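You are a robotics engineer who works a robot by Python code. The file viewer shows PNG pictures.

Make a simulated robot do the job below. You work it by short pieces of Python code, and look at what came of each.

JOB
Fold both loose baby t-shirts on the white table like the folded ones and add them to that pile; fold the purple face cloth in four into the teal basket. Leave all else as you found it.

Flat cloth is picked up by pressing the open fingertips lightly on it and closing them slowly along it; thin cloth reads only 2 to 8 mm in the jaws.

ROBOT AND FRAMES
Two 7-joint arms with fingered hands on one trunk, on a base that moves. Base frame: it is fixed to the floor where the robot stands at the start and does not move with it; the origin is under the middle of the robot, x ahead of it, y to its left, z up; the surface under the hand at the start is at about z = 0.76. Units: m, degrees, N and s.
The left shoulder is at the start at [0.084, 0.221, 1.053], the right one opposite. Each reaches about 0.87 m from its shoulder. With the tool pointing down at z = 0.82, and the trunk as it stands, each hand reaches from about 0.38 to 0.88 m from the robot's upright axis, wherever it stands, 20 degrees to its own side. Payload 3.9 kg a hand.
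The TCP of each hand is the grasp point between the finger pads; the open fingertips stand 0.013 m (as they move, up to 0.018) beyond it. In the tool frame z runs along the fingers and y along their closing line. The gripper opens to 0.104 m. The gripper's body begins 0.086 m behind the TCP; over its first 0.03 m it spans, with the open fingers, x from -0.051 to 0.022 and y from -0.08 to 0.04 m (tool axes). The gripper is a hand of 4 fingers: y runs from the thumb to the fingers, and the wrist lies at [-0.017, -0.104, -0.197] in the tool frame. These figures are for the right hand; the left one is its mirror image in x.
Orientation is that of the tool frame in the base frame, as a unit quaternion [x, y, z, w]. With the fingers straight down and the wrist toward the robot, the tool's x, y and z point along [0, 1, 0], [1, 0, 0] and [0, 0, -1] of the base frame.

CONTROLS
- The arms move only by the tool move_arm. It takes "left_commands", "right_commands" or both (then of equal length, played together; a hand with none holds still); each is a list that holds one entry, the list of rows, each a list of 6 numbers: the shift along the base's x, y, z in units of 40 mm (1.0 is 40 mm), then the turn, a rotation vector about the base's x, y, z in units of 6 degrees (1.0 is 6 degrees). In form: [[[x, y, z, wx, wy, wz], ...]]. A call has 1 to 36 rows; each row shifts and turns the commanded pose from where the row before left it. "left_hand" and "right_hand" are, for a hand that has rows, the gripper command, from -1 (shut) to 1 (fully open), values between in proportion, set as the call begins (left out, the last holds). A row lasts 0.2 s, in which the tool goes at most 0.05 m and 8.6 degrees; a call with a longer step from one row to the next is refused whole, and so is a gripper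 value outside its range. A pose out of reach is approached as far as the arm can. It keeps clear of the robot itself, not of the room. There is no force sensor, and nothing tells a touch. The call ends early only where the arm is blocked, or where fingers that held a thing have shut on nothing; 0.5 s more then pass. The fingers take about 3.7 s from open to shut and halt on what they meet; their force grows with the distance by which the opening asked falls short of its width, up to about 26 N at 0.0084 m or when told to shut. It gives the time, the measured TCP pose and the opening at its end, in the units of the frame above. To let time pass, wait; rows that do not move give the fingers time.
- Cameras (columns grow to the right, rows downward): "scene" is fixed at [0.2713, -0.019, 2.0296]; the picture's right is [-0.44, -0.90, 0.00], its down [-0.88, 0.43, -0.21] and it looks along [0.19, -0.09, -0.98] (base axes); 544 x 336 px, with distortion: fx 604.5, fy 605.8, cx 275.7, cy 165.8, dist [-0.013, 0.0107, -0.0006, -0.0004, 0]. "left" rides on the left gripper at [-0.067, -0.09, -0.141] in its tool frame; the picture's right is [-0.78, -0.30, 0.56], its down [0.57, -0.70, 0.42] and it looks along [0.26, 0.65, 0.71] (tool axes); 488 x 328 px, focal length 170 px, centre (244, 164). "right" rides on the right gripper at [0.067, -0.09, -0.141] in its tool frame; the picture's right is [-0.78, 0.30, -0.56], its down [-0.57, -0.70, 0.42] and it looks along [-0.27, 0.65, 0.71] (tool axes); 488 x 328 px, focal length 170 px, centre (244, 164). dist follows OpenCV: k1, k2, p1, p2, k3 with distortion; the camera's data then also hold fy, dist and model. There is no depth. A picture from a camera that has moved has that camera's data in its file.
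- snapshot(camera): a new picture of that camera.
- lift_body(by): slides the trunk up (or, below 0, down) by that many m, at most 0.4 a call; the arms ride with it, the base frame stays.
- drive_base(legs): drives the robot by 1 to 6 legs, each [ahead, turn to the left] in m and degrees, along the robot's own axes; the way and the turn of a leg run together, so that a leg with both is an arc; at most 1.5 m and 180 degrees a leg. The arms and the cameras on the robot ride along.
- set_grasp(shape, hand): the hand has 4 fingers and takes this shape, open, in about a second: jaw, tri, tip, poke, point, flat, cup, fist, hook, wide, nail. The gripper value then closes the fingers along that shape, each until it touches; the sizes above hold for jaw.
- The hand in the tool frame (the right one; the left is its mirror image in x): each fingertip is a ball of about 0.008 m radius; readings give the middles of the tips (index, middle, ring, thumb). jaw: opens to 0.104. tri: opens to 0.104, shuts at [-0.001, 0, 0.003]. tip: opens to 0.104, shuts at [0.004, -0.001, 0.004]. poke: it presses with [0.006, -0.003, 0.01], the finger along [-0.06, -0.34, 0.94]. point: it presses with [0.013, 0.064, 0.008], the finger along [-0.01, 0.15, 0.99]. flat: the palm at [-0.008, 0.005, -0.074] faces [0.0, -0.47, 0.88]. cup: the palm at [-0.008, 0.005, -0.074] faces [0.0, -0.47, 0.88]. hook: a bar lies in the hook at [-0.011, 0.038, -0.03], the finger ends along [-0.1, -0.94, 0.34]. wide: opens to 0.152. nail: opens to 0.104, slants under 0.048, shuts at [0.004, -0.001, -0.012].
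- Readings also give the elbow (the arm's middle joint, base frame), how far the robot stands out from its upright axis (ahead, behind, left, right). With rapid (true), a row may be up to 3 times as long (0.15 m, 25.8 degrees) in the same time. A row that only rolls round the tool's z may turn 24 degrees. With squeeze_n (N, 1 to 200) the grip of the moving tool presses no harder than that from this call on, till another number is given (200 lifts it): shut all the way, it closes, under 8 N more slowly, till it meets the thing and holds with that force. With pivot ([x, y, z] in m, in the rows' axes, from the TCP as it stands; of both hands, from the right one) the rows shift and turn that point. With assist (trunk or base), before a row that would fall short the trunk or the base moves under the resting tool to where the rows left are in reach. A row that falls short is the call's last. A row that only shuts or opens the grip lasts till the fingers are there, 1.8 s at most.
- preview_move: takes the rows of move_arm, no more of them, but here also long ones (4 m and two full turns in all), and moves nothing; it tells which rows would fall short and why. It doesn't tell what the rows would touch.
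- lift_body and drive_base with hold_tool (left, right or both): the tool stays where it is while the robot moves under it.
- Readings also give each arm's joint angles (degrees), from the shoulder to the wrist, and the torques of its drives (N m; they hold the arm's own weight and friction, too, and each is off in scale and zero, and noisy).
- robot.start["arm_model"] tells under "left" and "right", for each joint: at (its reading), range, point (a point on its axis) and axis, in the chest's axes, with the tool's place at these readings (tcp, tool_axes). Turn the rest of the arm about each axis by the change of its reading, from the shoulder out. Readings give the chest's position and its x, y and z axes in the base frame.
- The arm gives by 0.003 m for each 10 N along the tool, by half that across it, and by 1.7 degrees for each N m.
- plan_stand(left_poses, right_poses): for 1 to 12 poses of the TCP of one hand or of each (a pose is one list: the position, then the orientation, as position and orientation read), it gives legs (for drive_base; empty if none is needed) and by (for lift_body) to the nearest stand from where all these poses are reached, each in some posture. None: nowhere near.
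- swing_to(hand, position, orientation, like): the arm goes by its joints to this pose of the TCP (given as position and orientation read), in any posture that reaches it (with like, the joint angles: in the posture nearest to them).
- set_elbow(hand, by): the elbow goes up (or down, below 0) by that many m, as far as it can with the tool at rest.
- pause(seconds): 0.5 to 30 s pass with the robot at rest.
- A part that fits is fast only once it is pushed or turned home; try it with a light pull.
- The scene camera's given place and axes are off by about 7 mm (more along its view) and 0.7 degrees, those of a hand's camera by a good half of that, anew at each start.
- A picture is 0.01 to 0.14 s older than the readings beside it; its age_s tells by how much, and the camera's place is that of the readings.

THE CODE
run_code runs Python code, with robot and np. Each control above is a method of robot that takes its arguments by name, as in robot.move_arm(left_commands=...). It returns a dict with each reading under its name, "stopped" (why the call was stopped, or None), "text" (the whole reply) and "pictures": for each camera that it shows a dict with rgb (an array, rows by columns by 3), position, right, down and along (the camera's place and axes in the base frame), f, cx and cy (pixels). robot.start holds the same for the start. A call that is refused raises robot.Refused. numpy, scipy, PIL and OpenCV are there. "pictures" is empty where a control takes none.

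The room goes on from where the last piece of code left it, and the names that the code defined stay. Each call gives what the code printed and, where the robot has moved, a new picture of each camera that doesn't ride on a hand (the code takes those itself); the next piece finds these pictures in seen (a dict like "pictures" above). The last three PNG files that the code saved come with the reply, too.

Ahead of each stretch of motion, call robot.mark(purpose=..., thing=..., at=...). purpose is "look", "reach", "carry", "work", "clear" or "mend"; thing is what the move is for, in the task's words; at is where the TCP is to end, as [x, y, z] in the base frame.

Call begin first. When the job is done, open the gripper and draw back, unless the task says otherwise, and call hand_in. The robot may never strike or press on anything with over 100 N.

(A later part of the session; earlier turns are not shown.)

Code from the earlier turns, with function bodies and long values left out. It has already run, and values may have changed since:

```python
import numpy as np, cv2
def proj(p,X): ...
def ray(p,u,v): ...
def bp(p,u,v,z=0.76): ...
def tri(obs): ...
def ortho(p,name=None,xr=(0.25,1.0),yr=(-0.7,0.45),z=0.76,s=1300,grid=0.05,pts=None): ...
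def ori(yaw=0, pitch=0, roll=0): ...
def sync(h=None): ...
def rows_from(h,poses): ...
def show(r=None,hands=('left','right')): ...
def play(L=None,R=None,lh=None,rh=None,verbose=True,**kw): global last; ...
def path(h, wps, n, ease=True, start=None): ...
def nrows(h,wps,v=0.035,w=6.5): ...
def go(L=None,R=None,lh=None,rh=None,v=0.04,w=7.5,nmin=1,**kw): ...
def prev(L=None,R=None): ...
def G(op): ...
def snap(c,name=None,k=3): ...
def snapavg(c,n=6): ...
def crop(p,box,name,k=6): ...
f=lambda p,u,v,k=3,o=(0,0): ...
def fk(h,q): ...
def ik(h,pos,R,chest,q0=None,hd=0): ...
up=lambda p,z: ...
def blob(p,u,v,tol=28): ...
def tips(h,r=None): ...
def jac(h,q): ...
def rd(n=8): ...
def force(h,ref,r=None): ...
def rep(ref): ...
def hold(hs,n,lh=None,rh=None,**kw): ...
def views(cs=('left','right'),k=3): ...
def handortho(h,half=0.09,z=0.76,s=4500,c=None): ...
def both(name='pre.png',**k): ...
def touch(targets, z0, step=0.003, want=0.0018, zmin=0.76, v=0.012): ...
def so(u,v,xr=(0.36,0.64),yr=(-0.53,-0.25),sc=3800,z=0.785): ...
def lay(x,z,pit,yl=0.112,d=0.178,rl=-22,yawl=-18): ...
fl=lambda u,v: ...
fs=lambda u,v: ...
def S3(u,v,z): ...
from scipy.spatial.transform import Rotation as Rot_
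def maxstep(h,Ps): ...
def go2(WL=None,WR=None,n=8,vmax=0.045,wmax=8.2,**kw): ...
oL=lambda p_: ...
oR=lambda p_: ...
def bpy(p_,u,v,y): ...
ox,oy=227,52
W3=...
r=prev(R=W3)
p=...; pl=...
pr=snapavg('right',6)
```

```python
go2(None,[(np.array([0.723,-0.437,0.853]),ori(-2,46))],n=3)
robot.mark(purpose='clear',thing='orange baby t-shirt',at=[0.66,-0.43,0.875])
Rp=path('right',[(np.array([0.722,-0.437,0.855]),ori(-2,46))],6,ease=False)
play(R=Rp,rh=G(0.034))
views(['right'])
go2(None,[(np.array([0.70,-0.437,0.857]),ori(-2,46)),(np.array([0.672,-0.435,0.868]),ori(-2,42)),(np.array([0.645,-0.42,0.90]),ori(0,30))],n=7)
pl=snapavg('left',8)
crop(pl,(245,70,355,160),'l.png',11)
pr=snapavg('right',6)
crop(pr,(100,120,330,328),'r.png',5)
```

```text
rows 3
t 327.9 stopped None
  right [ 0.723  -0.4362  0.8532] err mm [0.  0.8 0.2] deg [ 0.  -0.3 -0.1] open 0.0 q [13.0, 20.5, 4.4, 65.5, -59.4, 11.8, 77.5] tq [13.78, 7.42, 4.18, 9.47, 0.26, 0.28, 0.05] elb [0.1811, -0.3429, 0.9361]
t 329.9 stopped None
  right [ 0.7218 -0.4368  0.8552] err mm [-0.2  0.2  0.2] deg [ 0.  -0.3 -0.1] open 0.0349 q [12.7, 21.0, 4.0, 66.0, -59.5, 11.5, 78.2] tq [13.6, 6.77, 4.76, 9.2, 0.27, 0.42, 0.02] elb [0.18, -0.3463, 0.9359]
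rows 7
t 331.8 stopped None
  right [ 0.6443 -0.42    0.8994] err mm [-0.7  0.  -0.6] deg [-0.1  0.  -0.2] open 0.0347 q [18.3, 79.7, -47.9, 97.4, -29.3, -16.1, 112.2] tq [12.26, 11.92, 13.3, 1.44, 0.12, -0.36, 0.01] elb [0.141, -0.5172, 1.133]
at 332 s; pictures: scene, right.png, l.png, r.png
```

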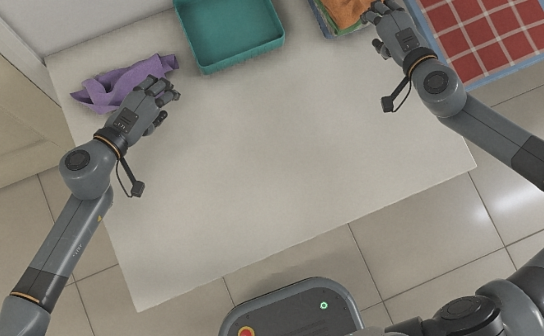

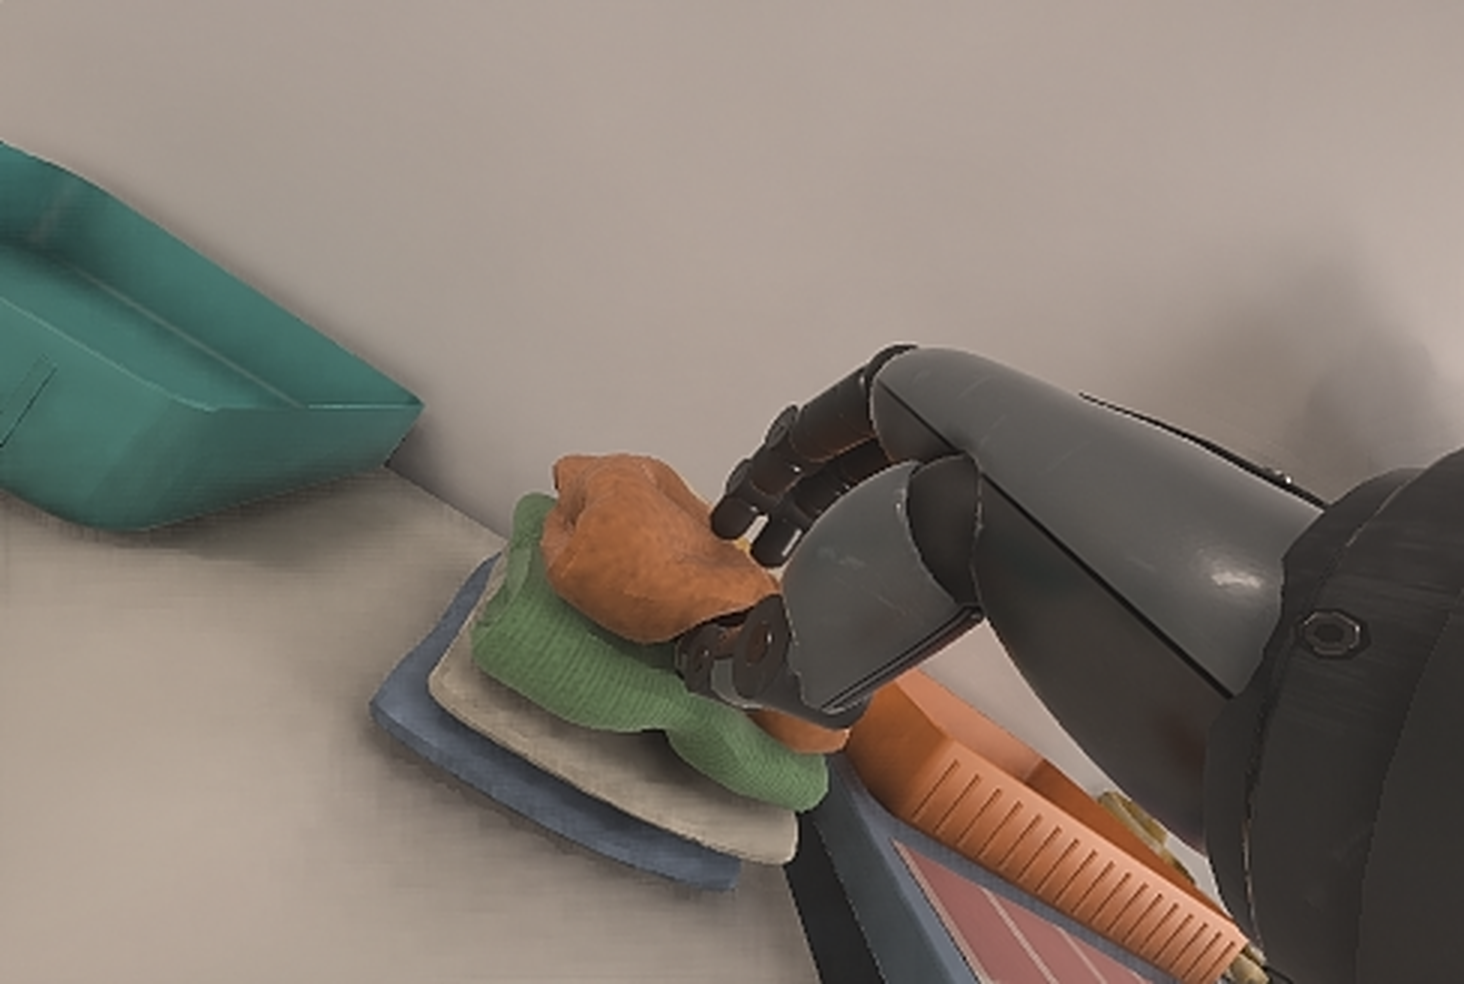

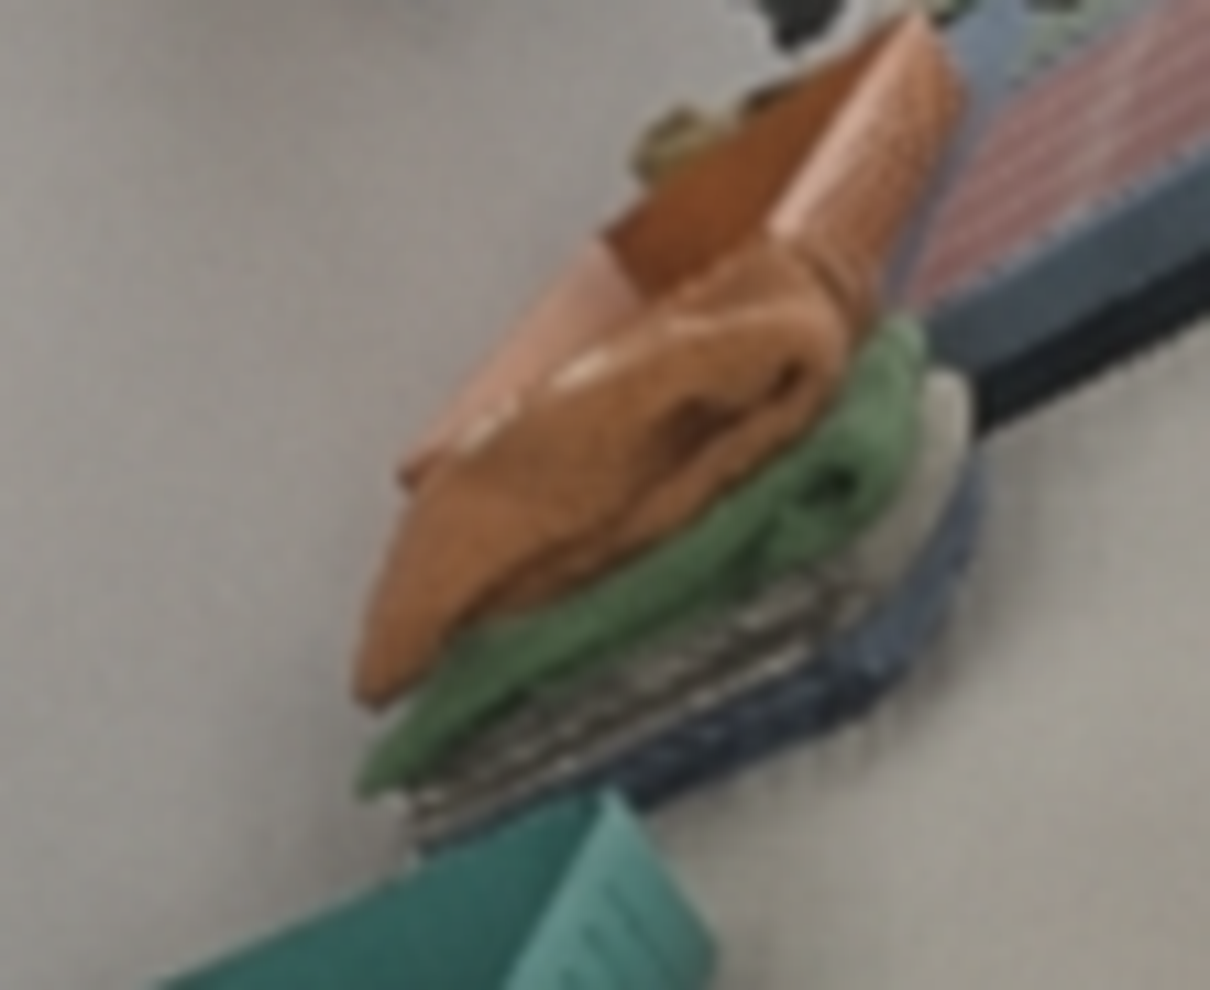

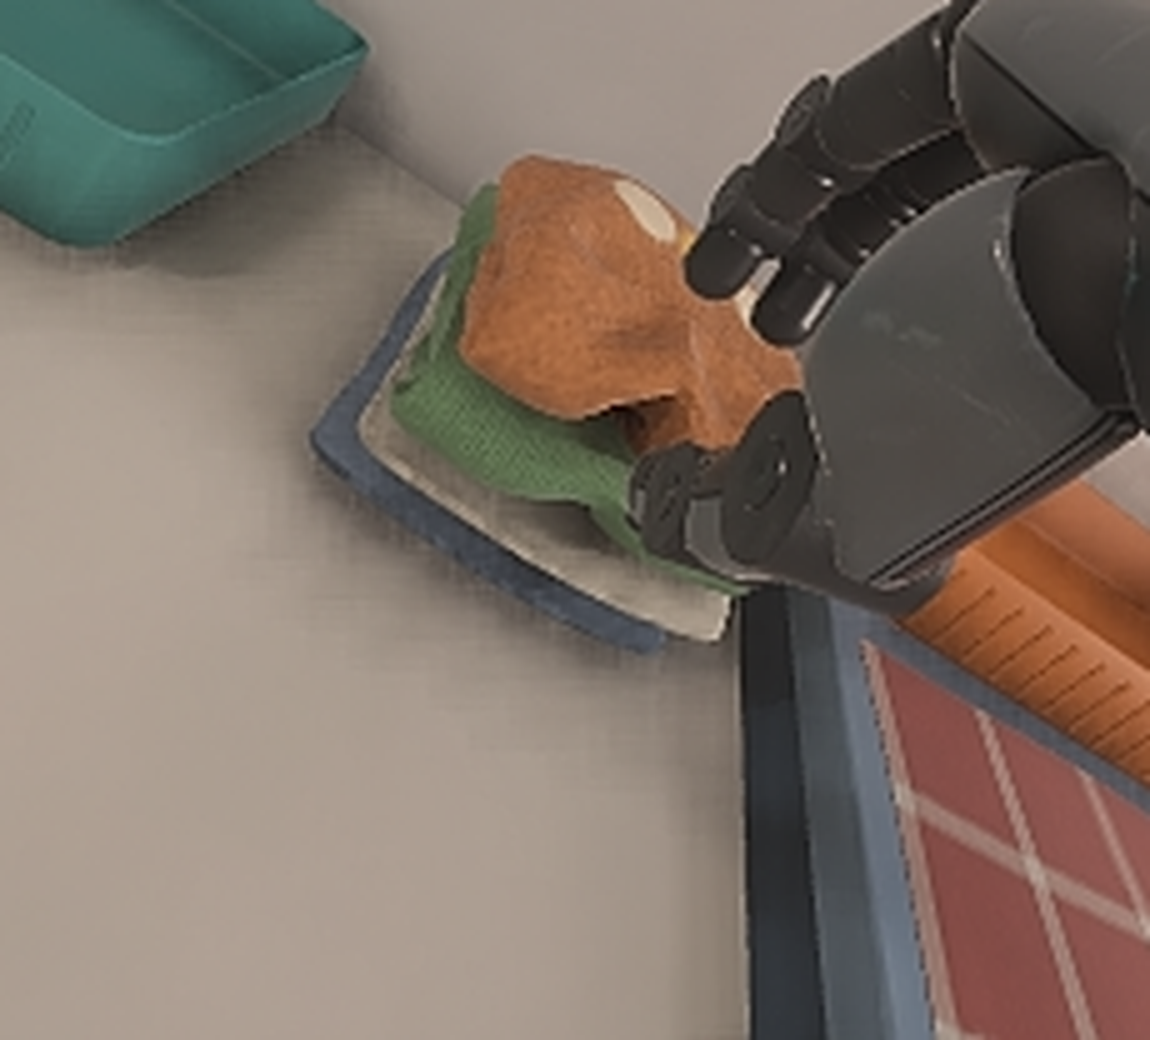

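```python
robot.mark(purpose='work',thing='pile of folded baby t-shirts',at=[0.77,-0.43,0.78])
last=robot.set_grasp(shape='flat',hand='right'); 
print(last['text'][:200])
T=np.array(last['right_fingertips']); pos=np.array(last['right_position']); Rr=Rot_.from_quat(last['right_orientation'])
print(np.round(T-pos,4)); print(np.round(Rr.inv().apply(T-pos),4)); print(last['right_opening'])
views(['left','right'])
```

```text
time_s: 332.7
left_position: [0.6904, 0.0198, 0.8851]
left_orientation: [0.92, 0.264, 0.081, 0.278]
left_opening: 0.0301
left_shape: jaw
left_fingertips: [[-0.009, 0.0215, 0.0039], [0.0108, 0.0235, 0.
[[-0.6293  0.5125 -0.9223]
 [-0.6571  0.5213 -0.9134]
 [-0.6837  0.5139 -0.9209]
 [-0.5986  0.4717 -0.9452]]
[[ 0.5135 -1.0066  0.482 ]
 [ 0.5223 -1.0262  0.4604]
 [ 0.5149 -1.053   0.4536]
 [ 0.4728 -0.9915  0.5173]]
0.0959
at 333 s; pictures: scene, left.png, right.png
```

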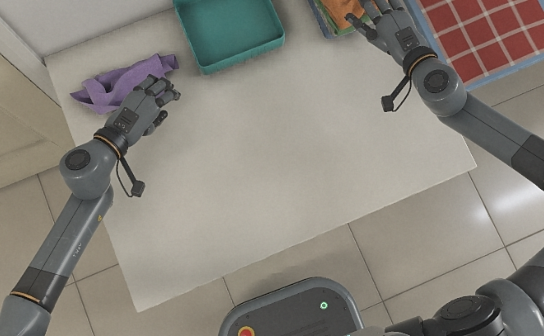

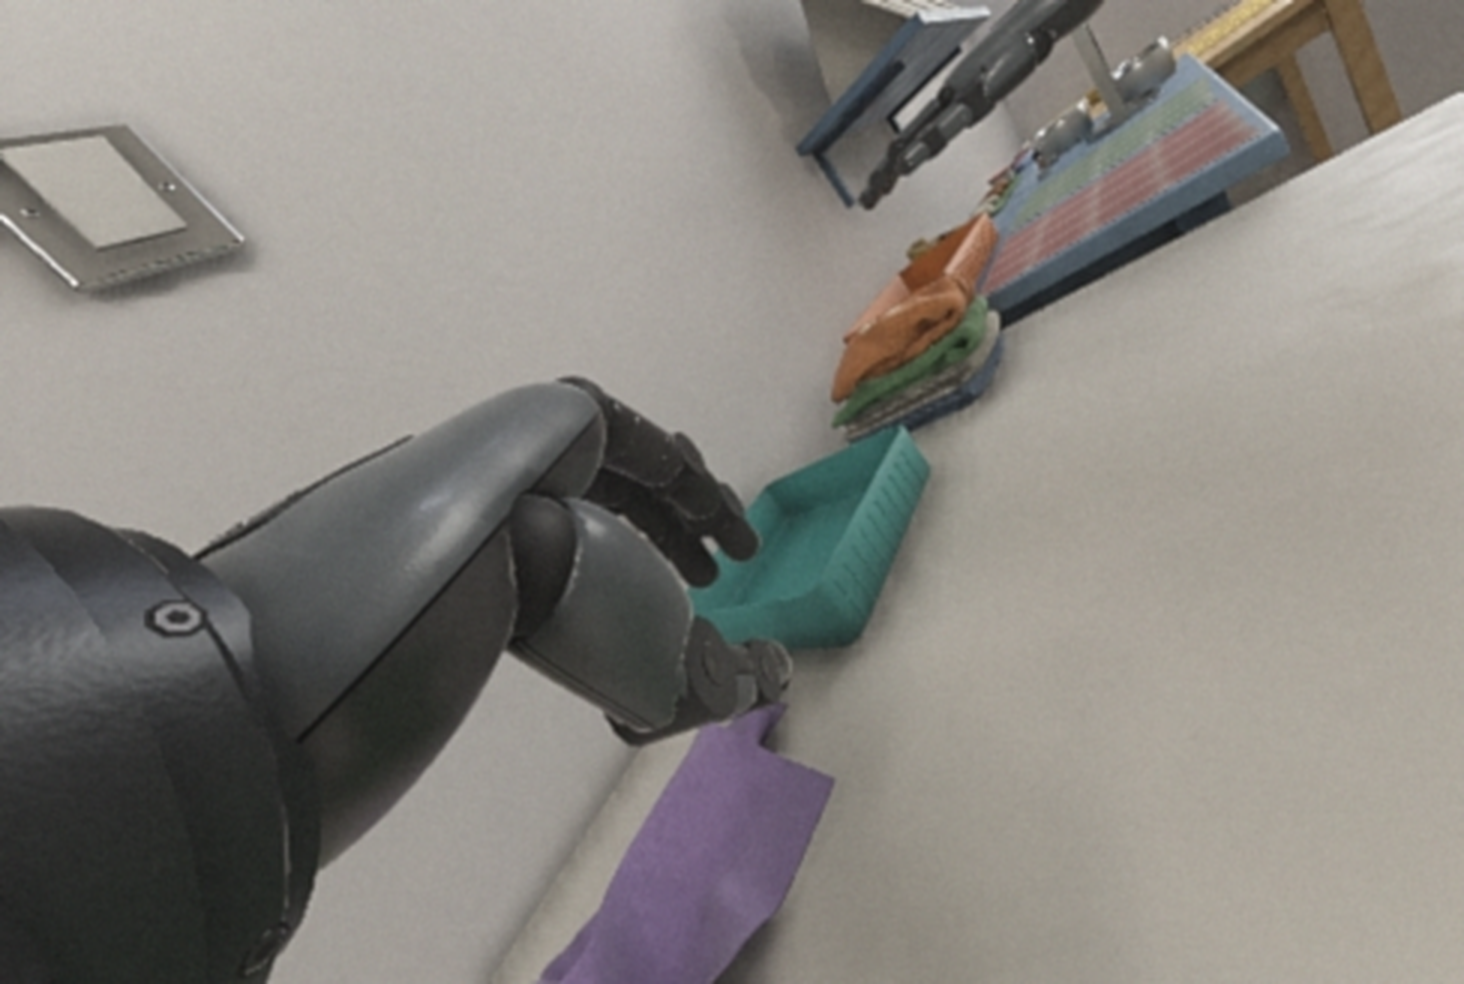

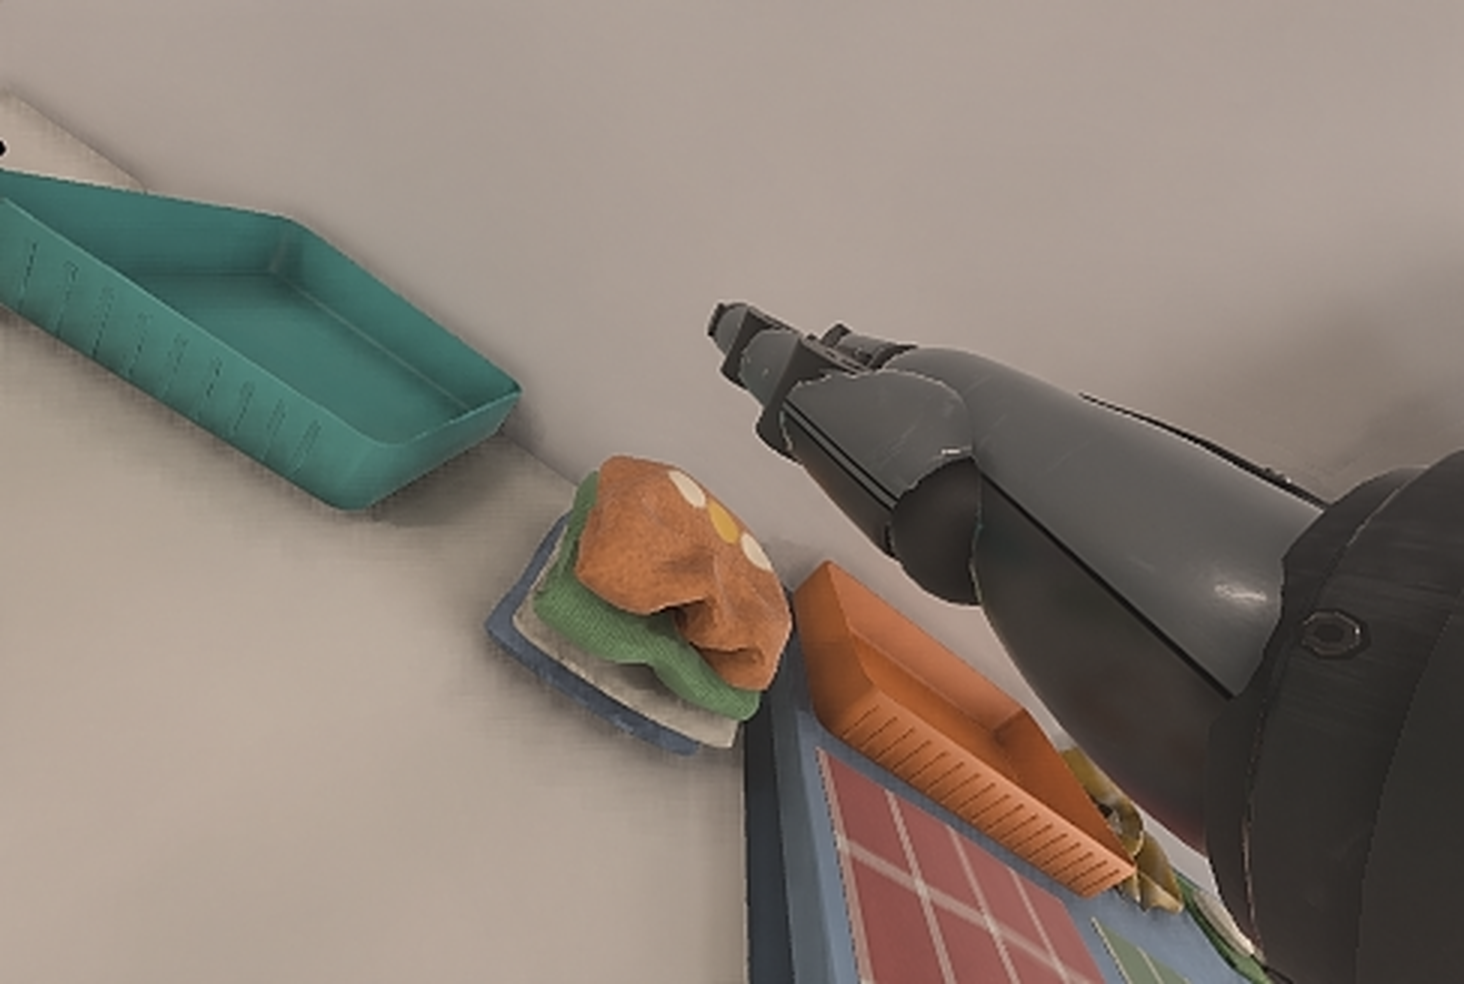

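```python
o=ori(-2,36)
W=[(np.array([0.73,-0.428,0.855]),ori(-1,34)),(np.array([0.785,-0.432,0.818]),o)]
W2=[(np.array([0.788,-0.432,0.785]),o),(np.array([0.788,-0.432,0.76]),o)]
r=prev(R=W+W2)
if 'every row is in reach' in r['text']:
    go2(None,W+W2,n=12,vmax=0.035)
    pl=snapavg('left',6)
    crop(pl,(245,70,355,160),'l.png',11)
    views(['right'])
```

```text
every row is in reach
right fingertips at the last pose, as now bent (base frame): [[0.851, -0.418, 0.833], [0.862, -0.445, 0.83], [0.851, -0.472, 0.832], [0.806, -0.386, 0.828]]
rows 12
t 335.6 stopped None
  right [ 0.7888 -0.4311  0.7657] err mm [0.8 0.9 5.7] deg [-0.  -0.1  0. ] open 0.0 q [37.6, 16.4, 5.9, 24.0, -42.1, 16.2, 51.2] tq [12.42, 4.83, 0.47, 3.64, -0.48, -0.51, -0.15] elb [0.2981, -0.3151, 0.9939]
at 336 s; pictures: scene, l.png, right.png
```

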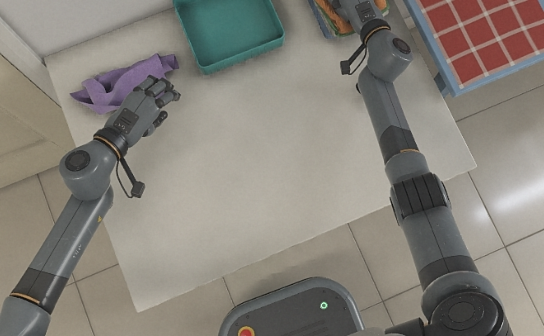

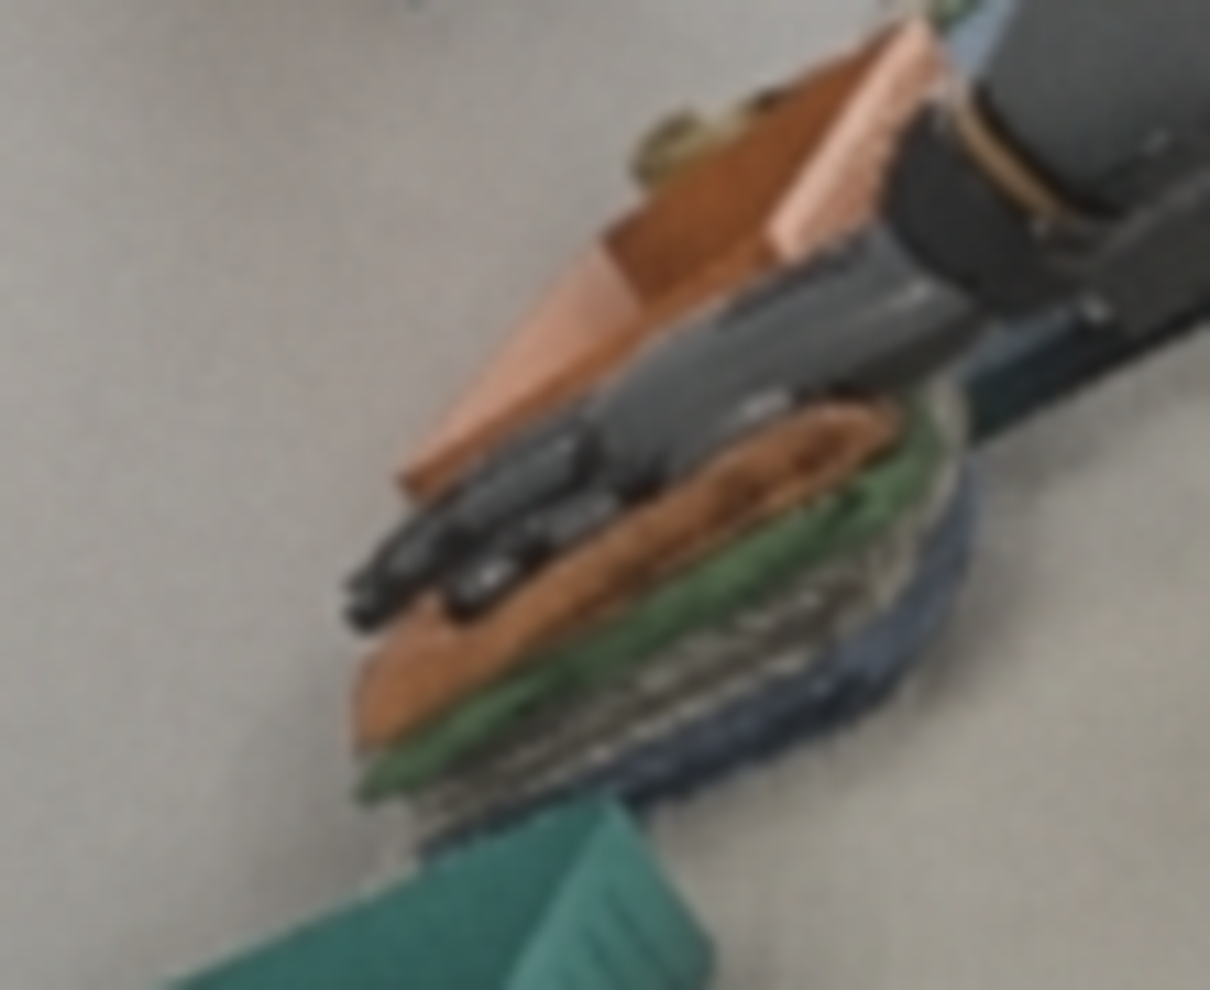

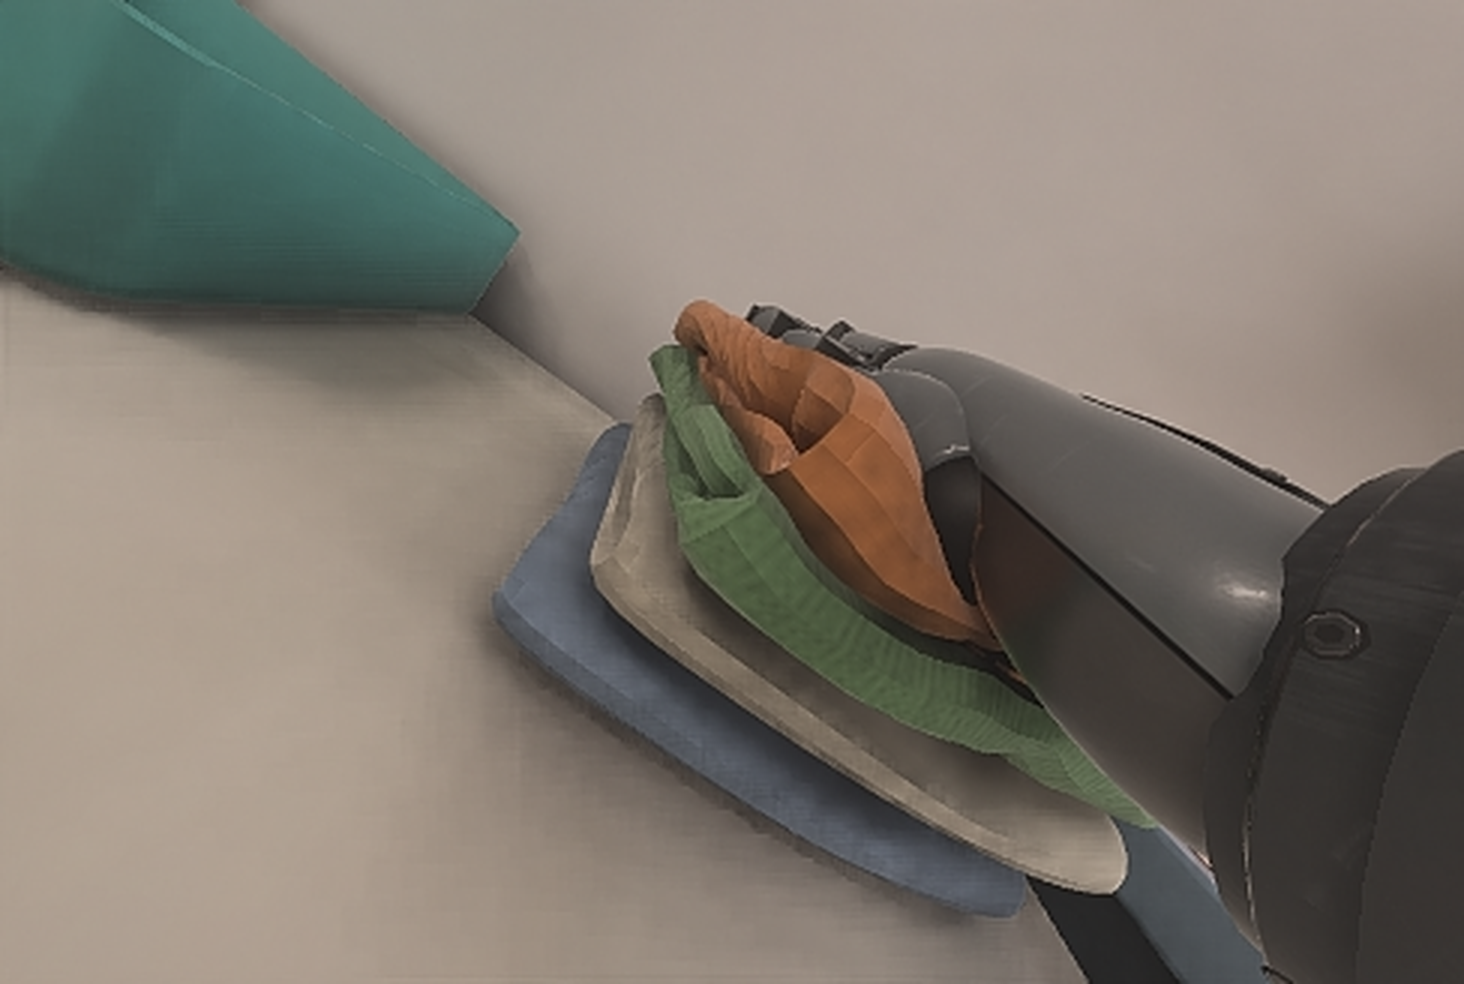

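```python
robot.mark(purpose='clear',thing='pile of folded baby t-shirts',at=[0.67,-0.38,0.92])
go2(None,[(np.array([0.788,-0.432,0.79]),o),(np.array([0.782,-0.43,0.835]),o),(np.array([0.74,-0.41,0.885]),ori(-3,28)),(np.array([0.68,-0.36,0.915]),ori(-8,16))],n=11)
pl=snapavg('left',8)
crop(pl,(245,70,355,160),'l.png',11)
pr=snapavg('right',6)
views(['right'])
p=snapavg('scene',4)
crop(p,(280,0,440,100),'s.png',8)
```

```text
rows 11
t 339.4 stopped None
  right [ 0.6798 -0.3598  0.9158] err mm [-0.2  0.2  0.8] deg [-0.3 -0.   0.2] open 0.0 q [68.7, 79.3, -96.6, 104.9, 15.0, -34.9, 97.2] tq [15.4, 6.31, 13.24, -1.0, -1.12, 0.01, 0.04] elb [0.2379, -0.4949, 1.217]
at 339 s; pictures: scene, l.png, right.png, s.png
```

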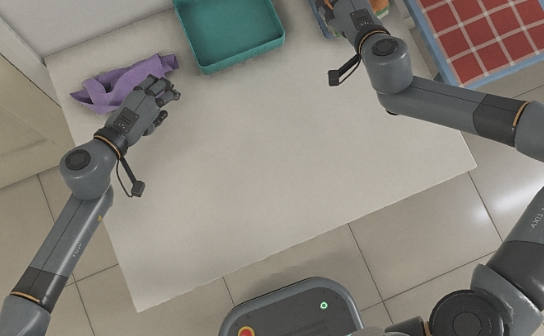

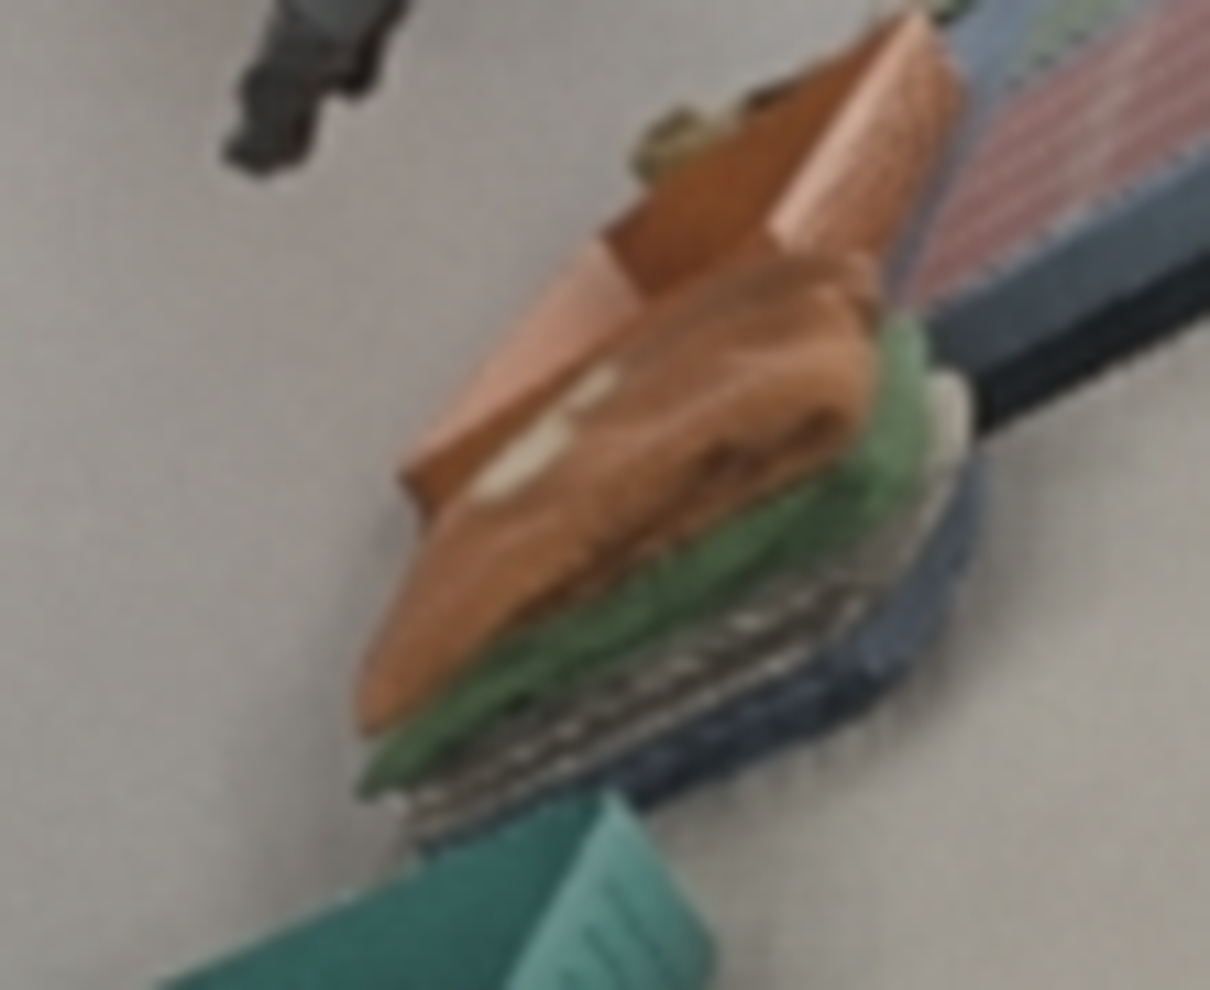

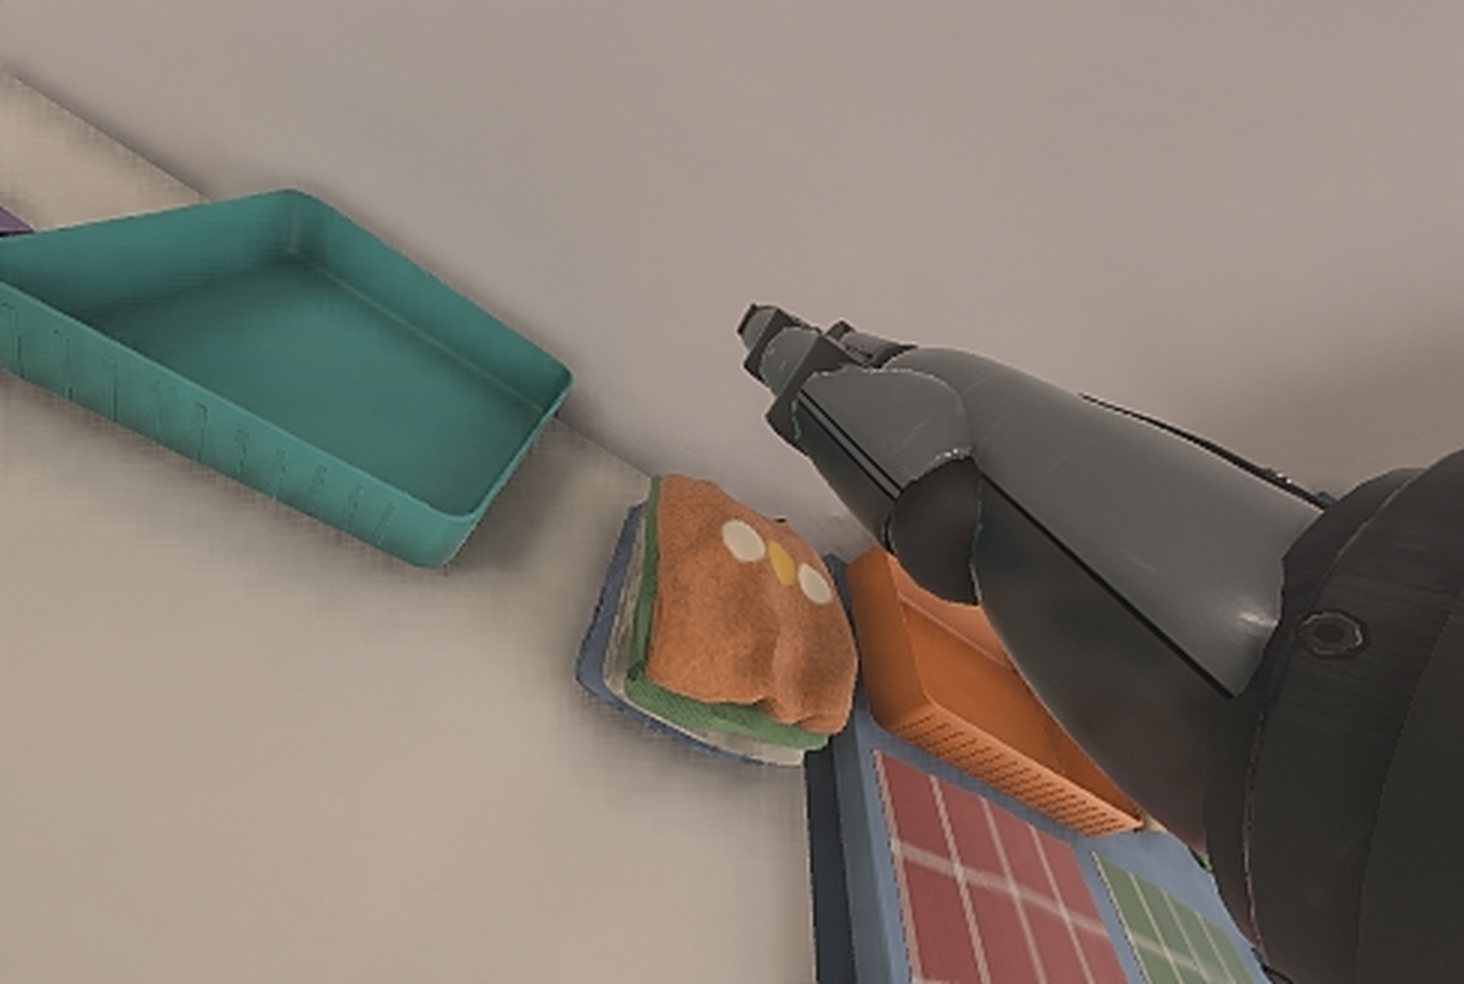

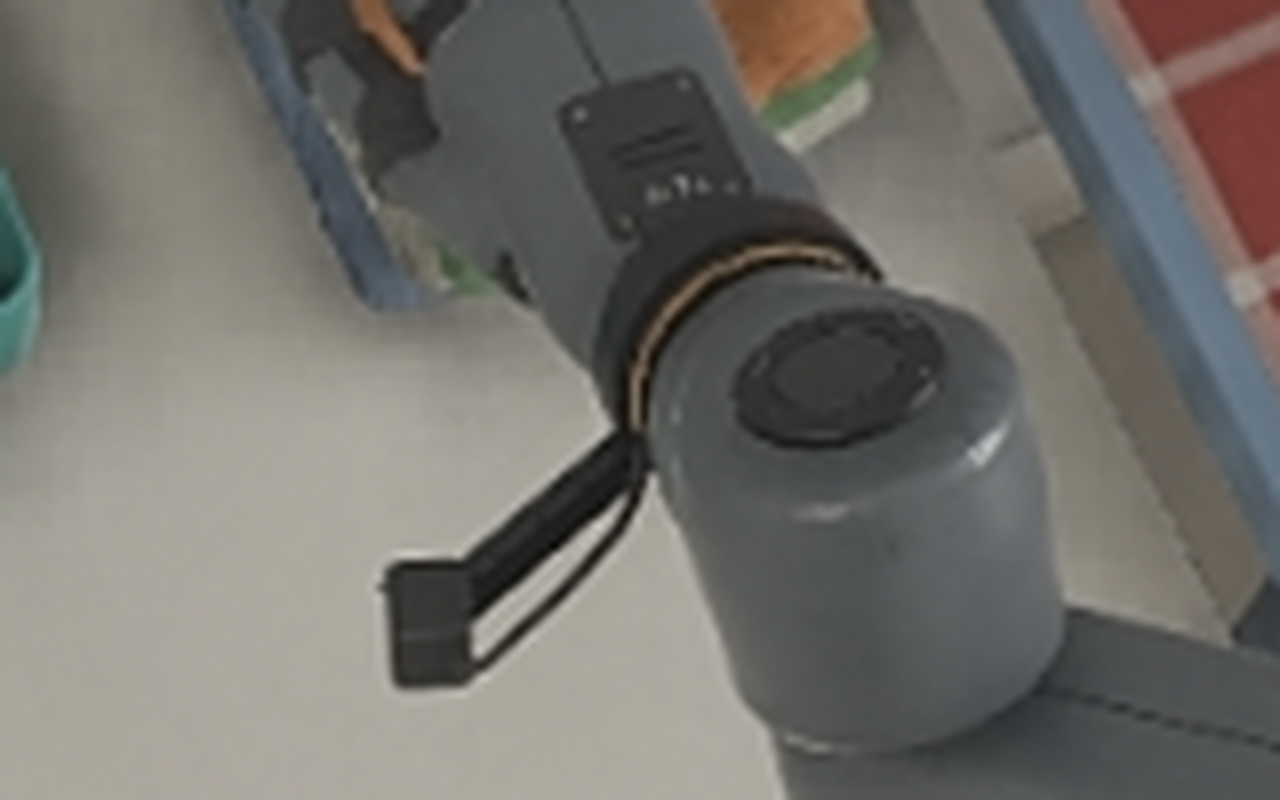

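```python
last=robot.set_grasp(shape='jaw',hand='right')
WL=[(np.array([0.70,0.12,0.895]),ori(-42,26,0)),(np.array([0.75,0.215,0.875]),ori(-22,14,0))]
WR=[(np.array([0.69,-0.20,0.90]),ori(8,12)),(np.array([0.735,-0.025,0.845]),ori(25,6))]
r=prev(L=WL,R=WR)
if 'every row is in reach' in r['text']:
    robot.mark(purpose='reach',thing='purple face cloth',at=[0.752,0.012,0.77])
    go2(WL,WR,n=10,rh=G(0.028),lh=G(0.028))
    views(['left','right'])
    p=snapavg('scene',6)
    crop(p,(55,35,205,135),'s.png',9)
```

```text
every row is in reach
left fingertips at the last pose, as now bent (base frame): [[0.768, 0.198, 0.877], [0.776, 0.216, 0.877], [0.783, 0.235, 0.88], [0.729, 0.223, 0.867]]
right fingertips at the last pose, as now bent (base frame): [[0.785, 0.012, 0.85], [0.798, -0.008, 0.848], [0.806, -0.03, 0.853], [0.683, -0.038, 0.837]]
rows 10
t 343.5 stopped None
  left [0.7506 0.2151 0.8755] err mm [0.6 0.1 0.5] deg [ 0.3 -0.   0. ] open 0.029 q [70.4, 73.4, -103.7, 89.0, 9.5, -8.2, 92.6] tq [15.29, 7.84, 7.56, -2.06, -0.11, -0.06, -0.05] elb [0.343, 0.421, 1.2059]
  right [ 0.7347 -0.0246  0.8452] err mm [-0.3  0.4  0.2] deg [-0.2 -0.3 -0.1] open 0.0286 q [82.8, 30.1, -106.1, 75.3, 45.1, -25.9, 70.8] tq [20.21, 5.48, 11.76, -2.26, -1.06, 0.47, 0.03] elb [0.3921, -0.3061, 1.1781]
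at 343 s; pictures: scene, left.png, right.png, s.png
```

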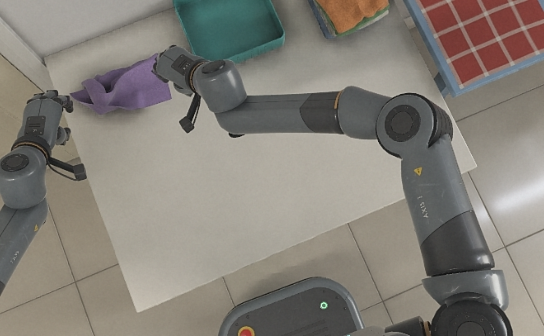

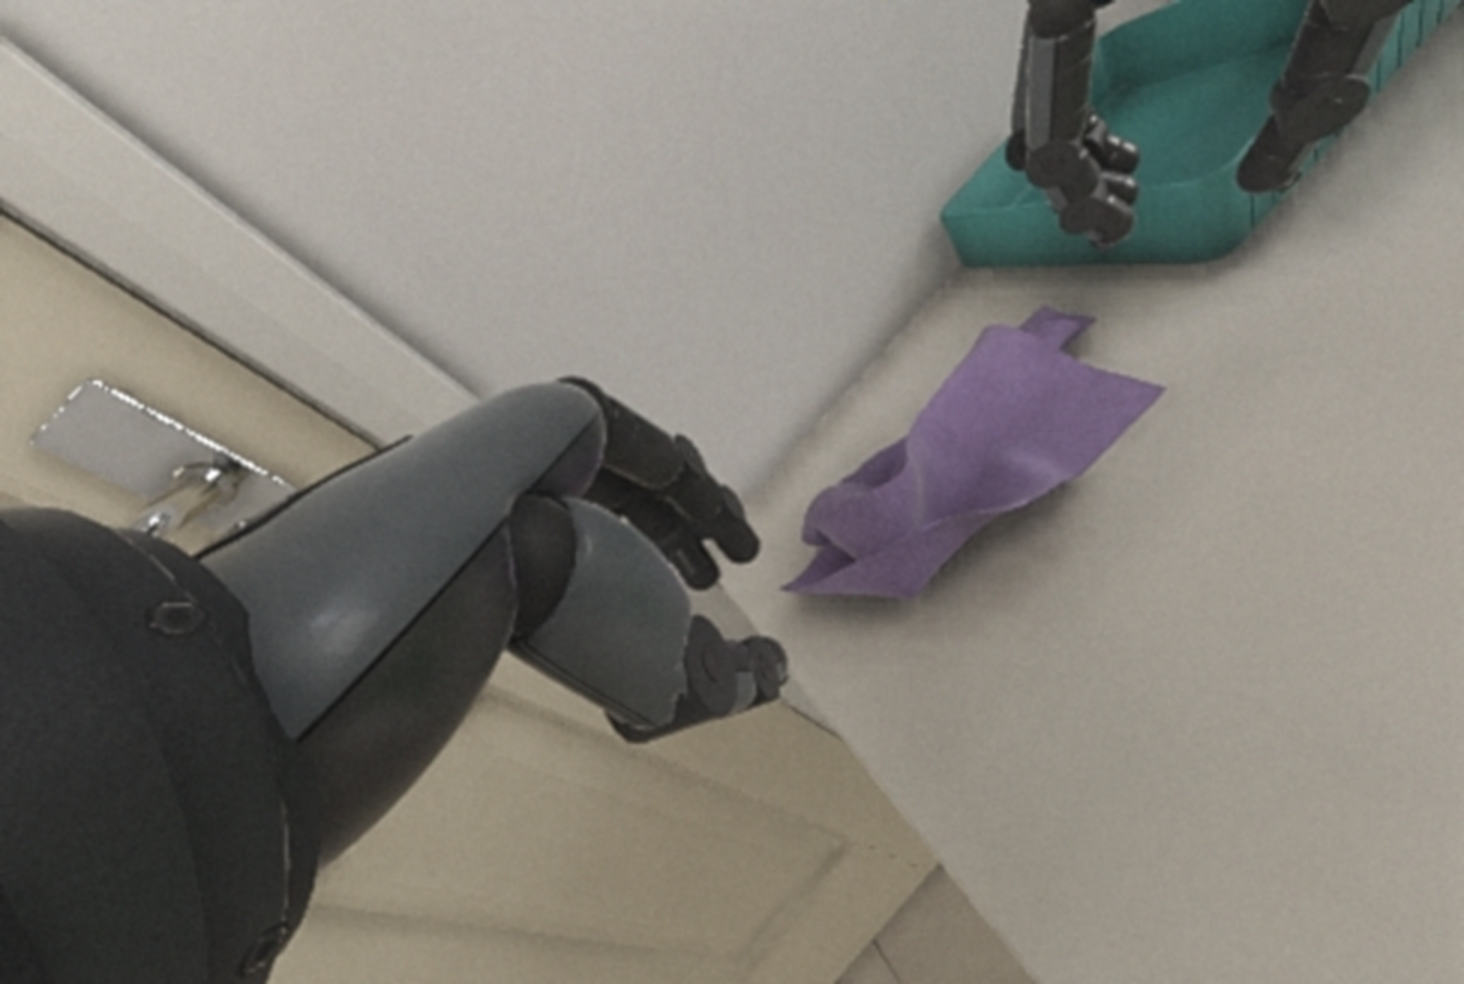

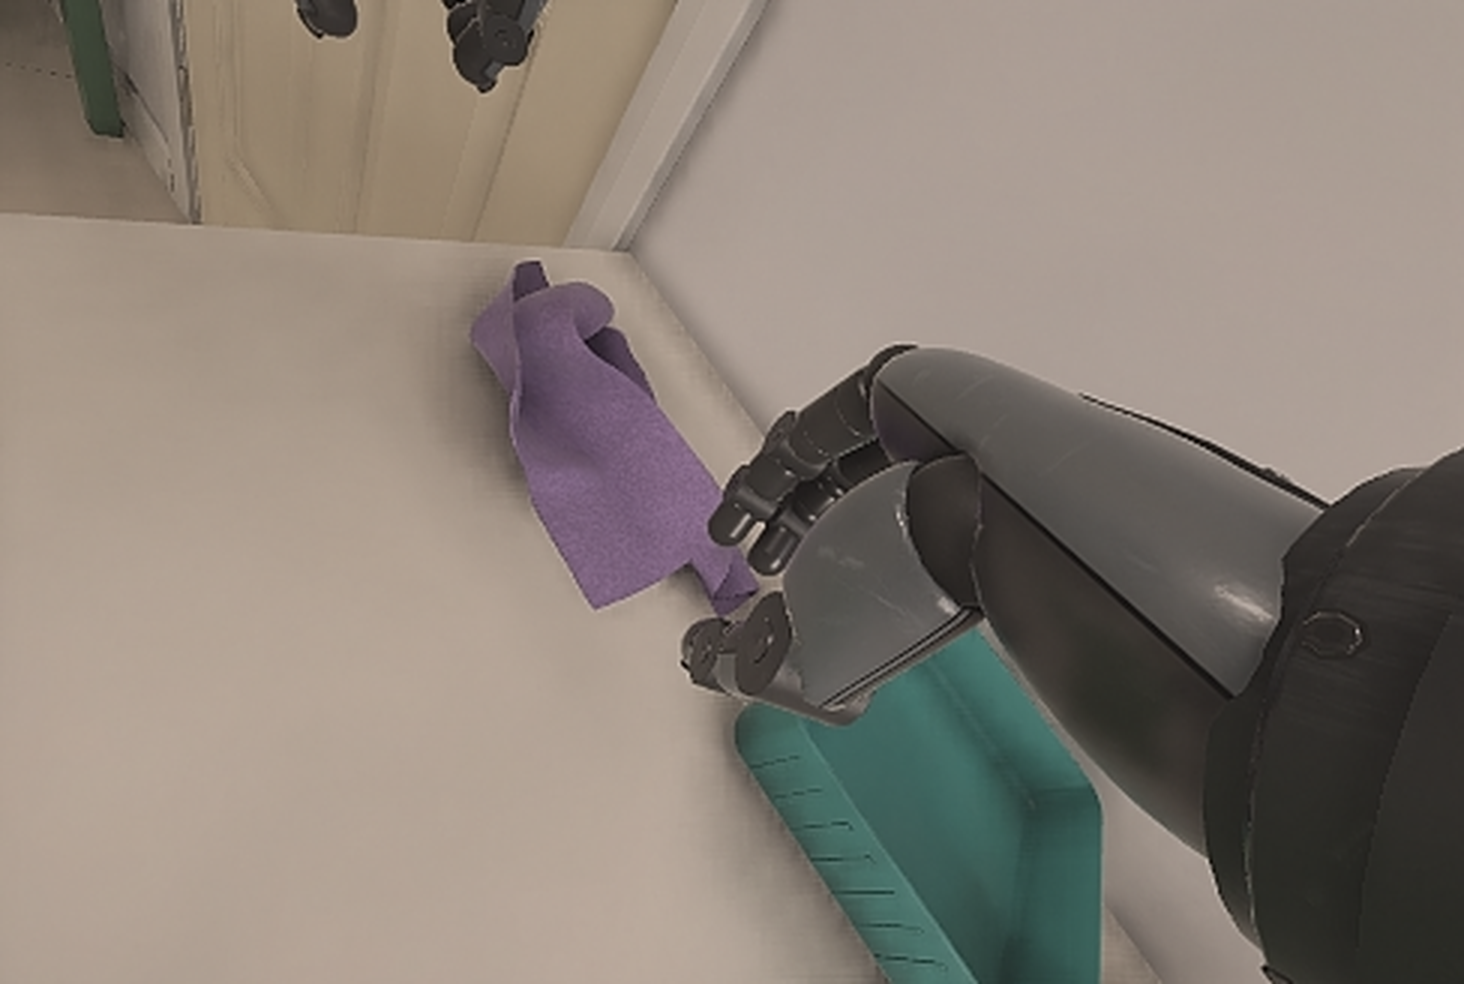

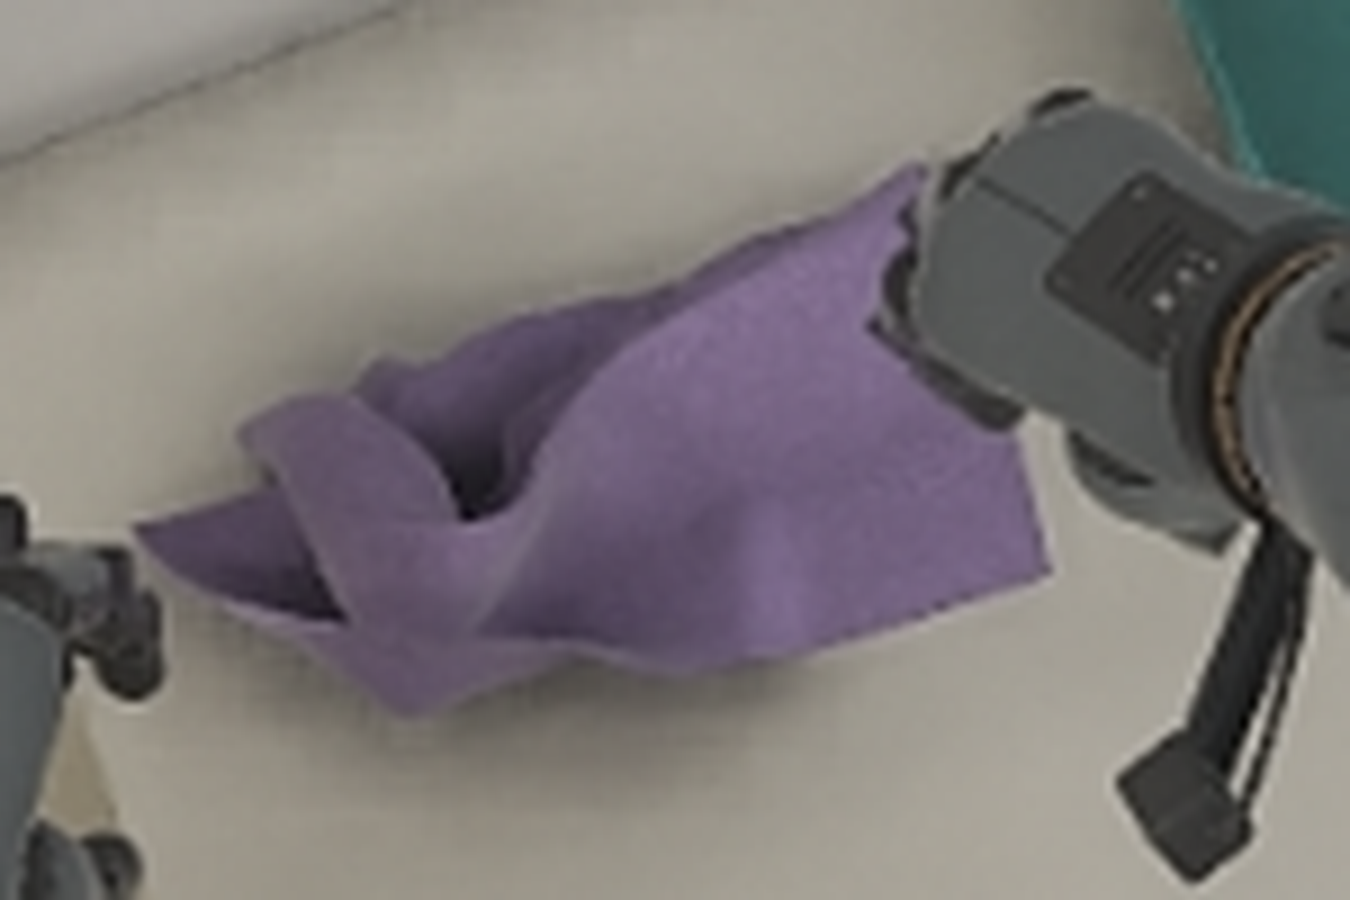

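```python
pl=snapavg('left',12); pr=snapavg('right',10)
crop(pl,(250,95,400,215),'l.png',9)
crop(pr,(145,78,265,213),'r.png',9)
```

```text
at 343 s; pictures: l.png, r.png
```

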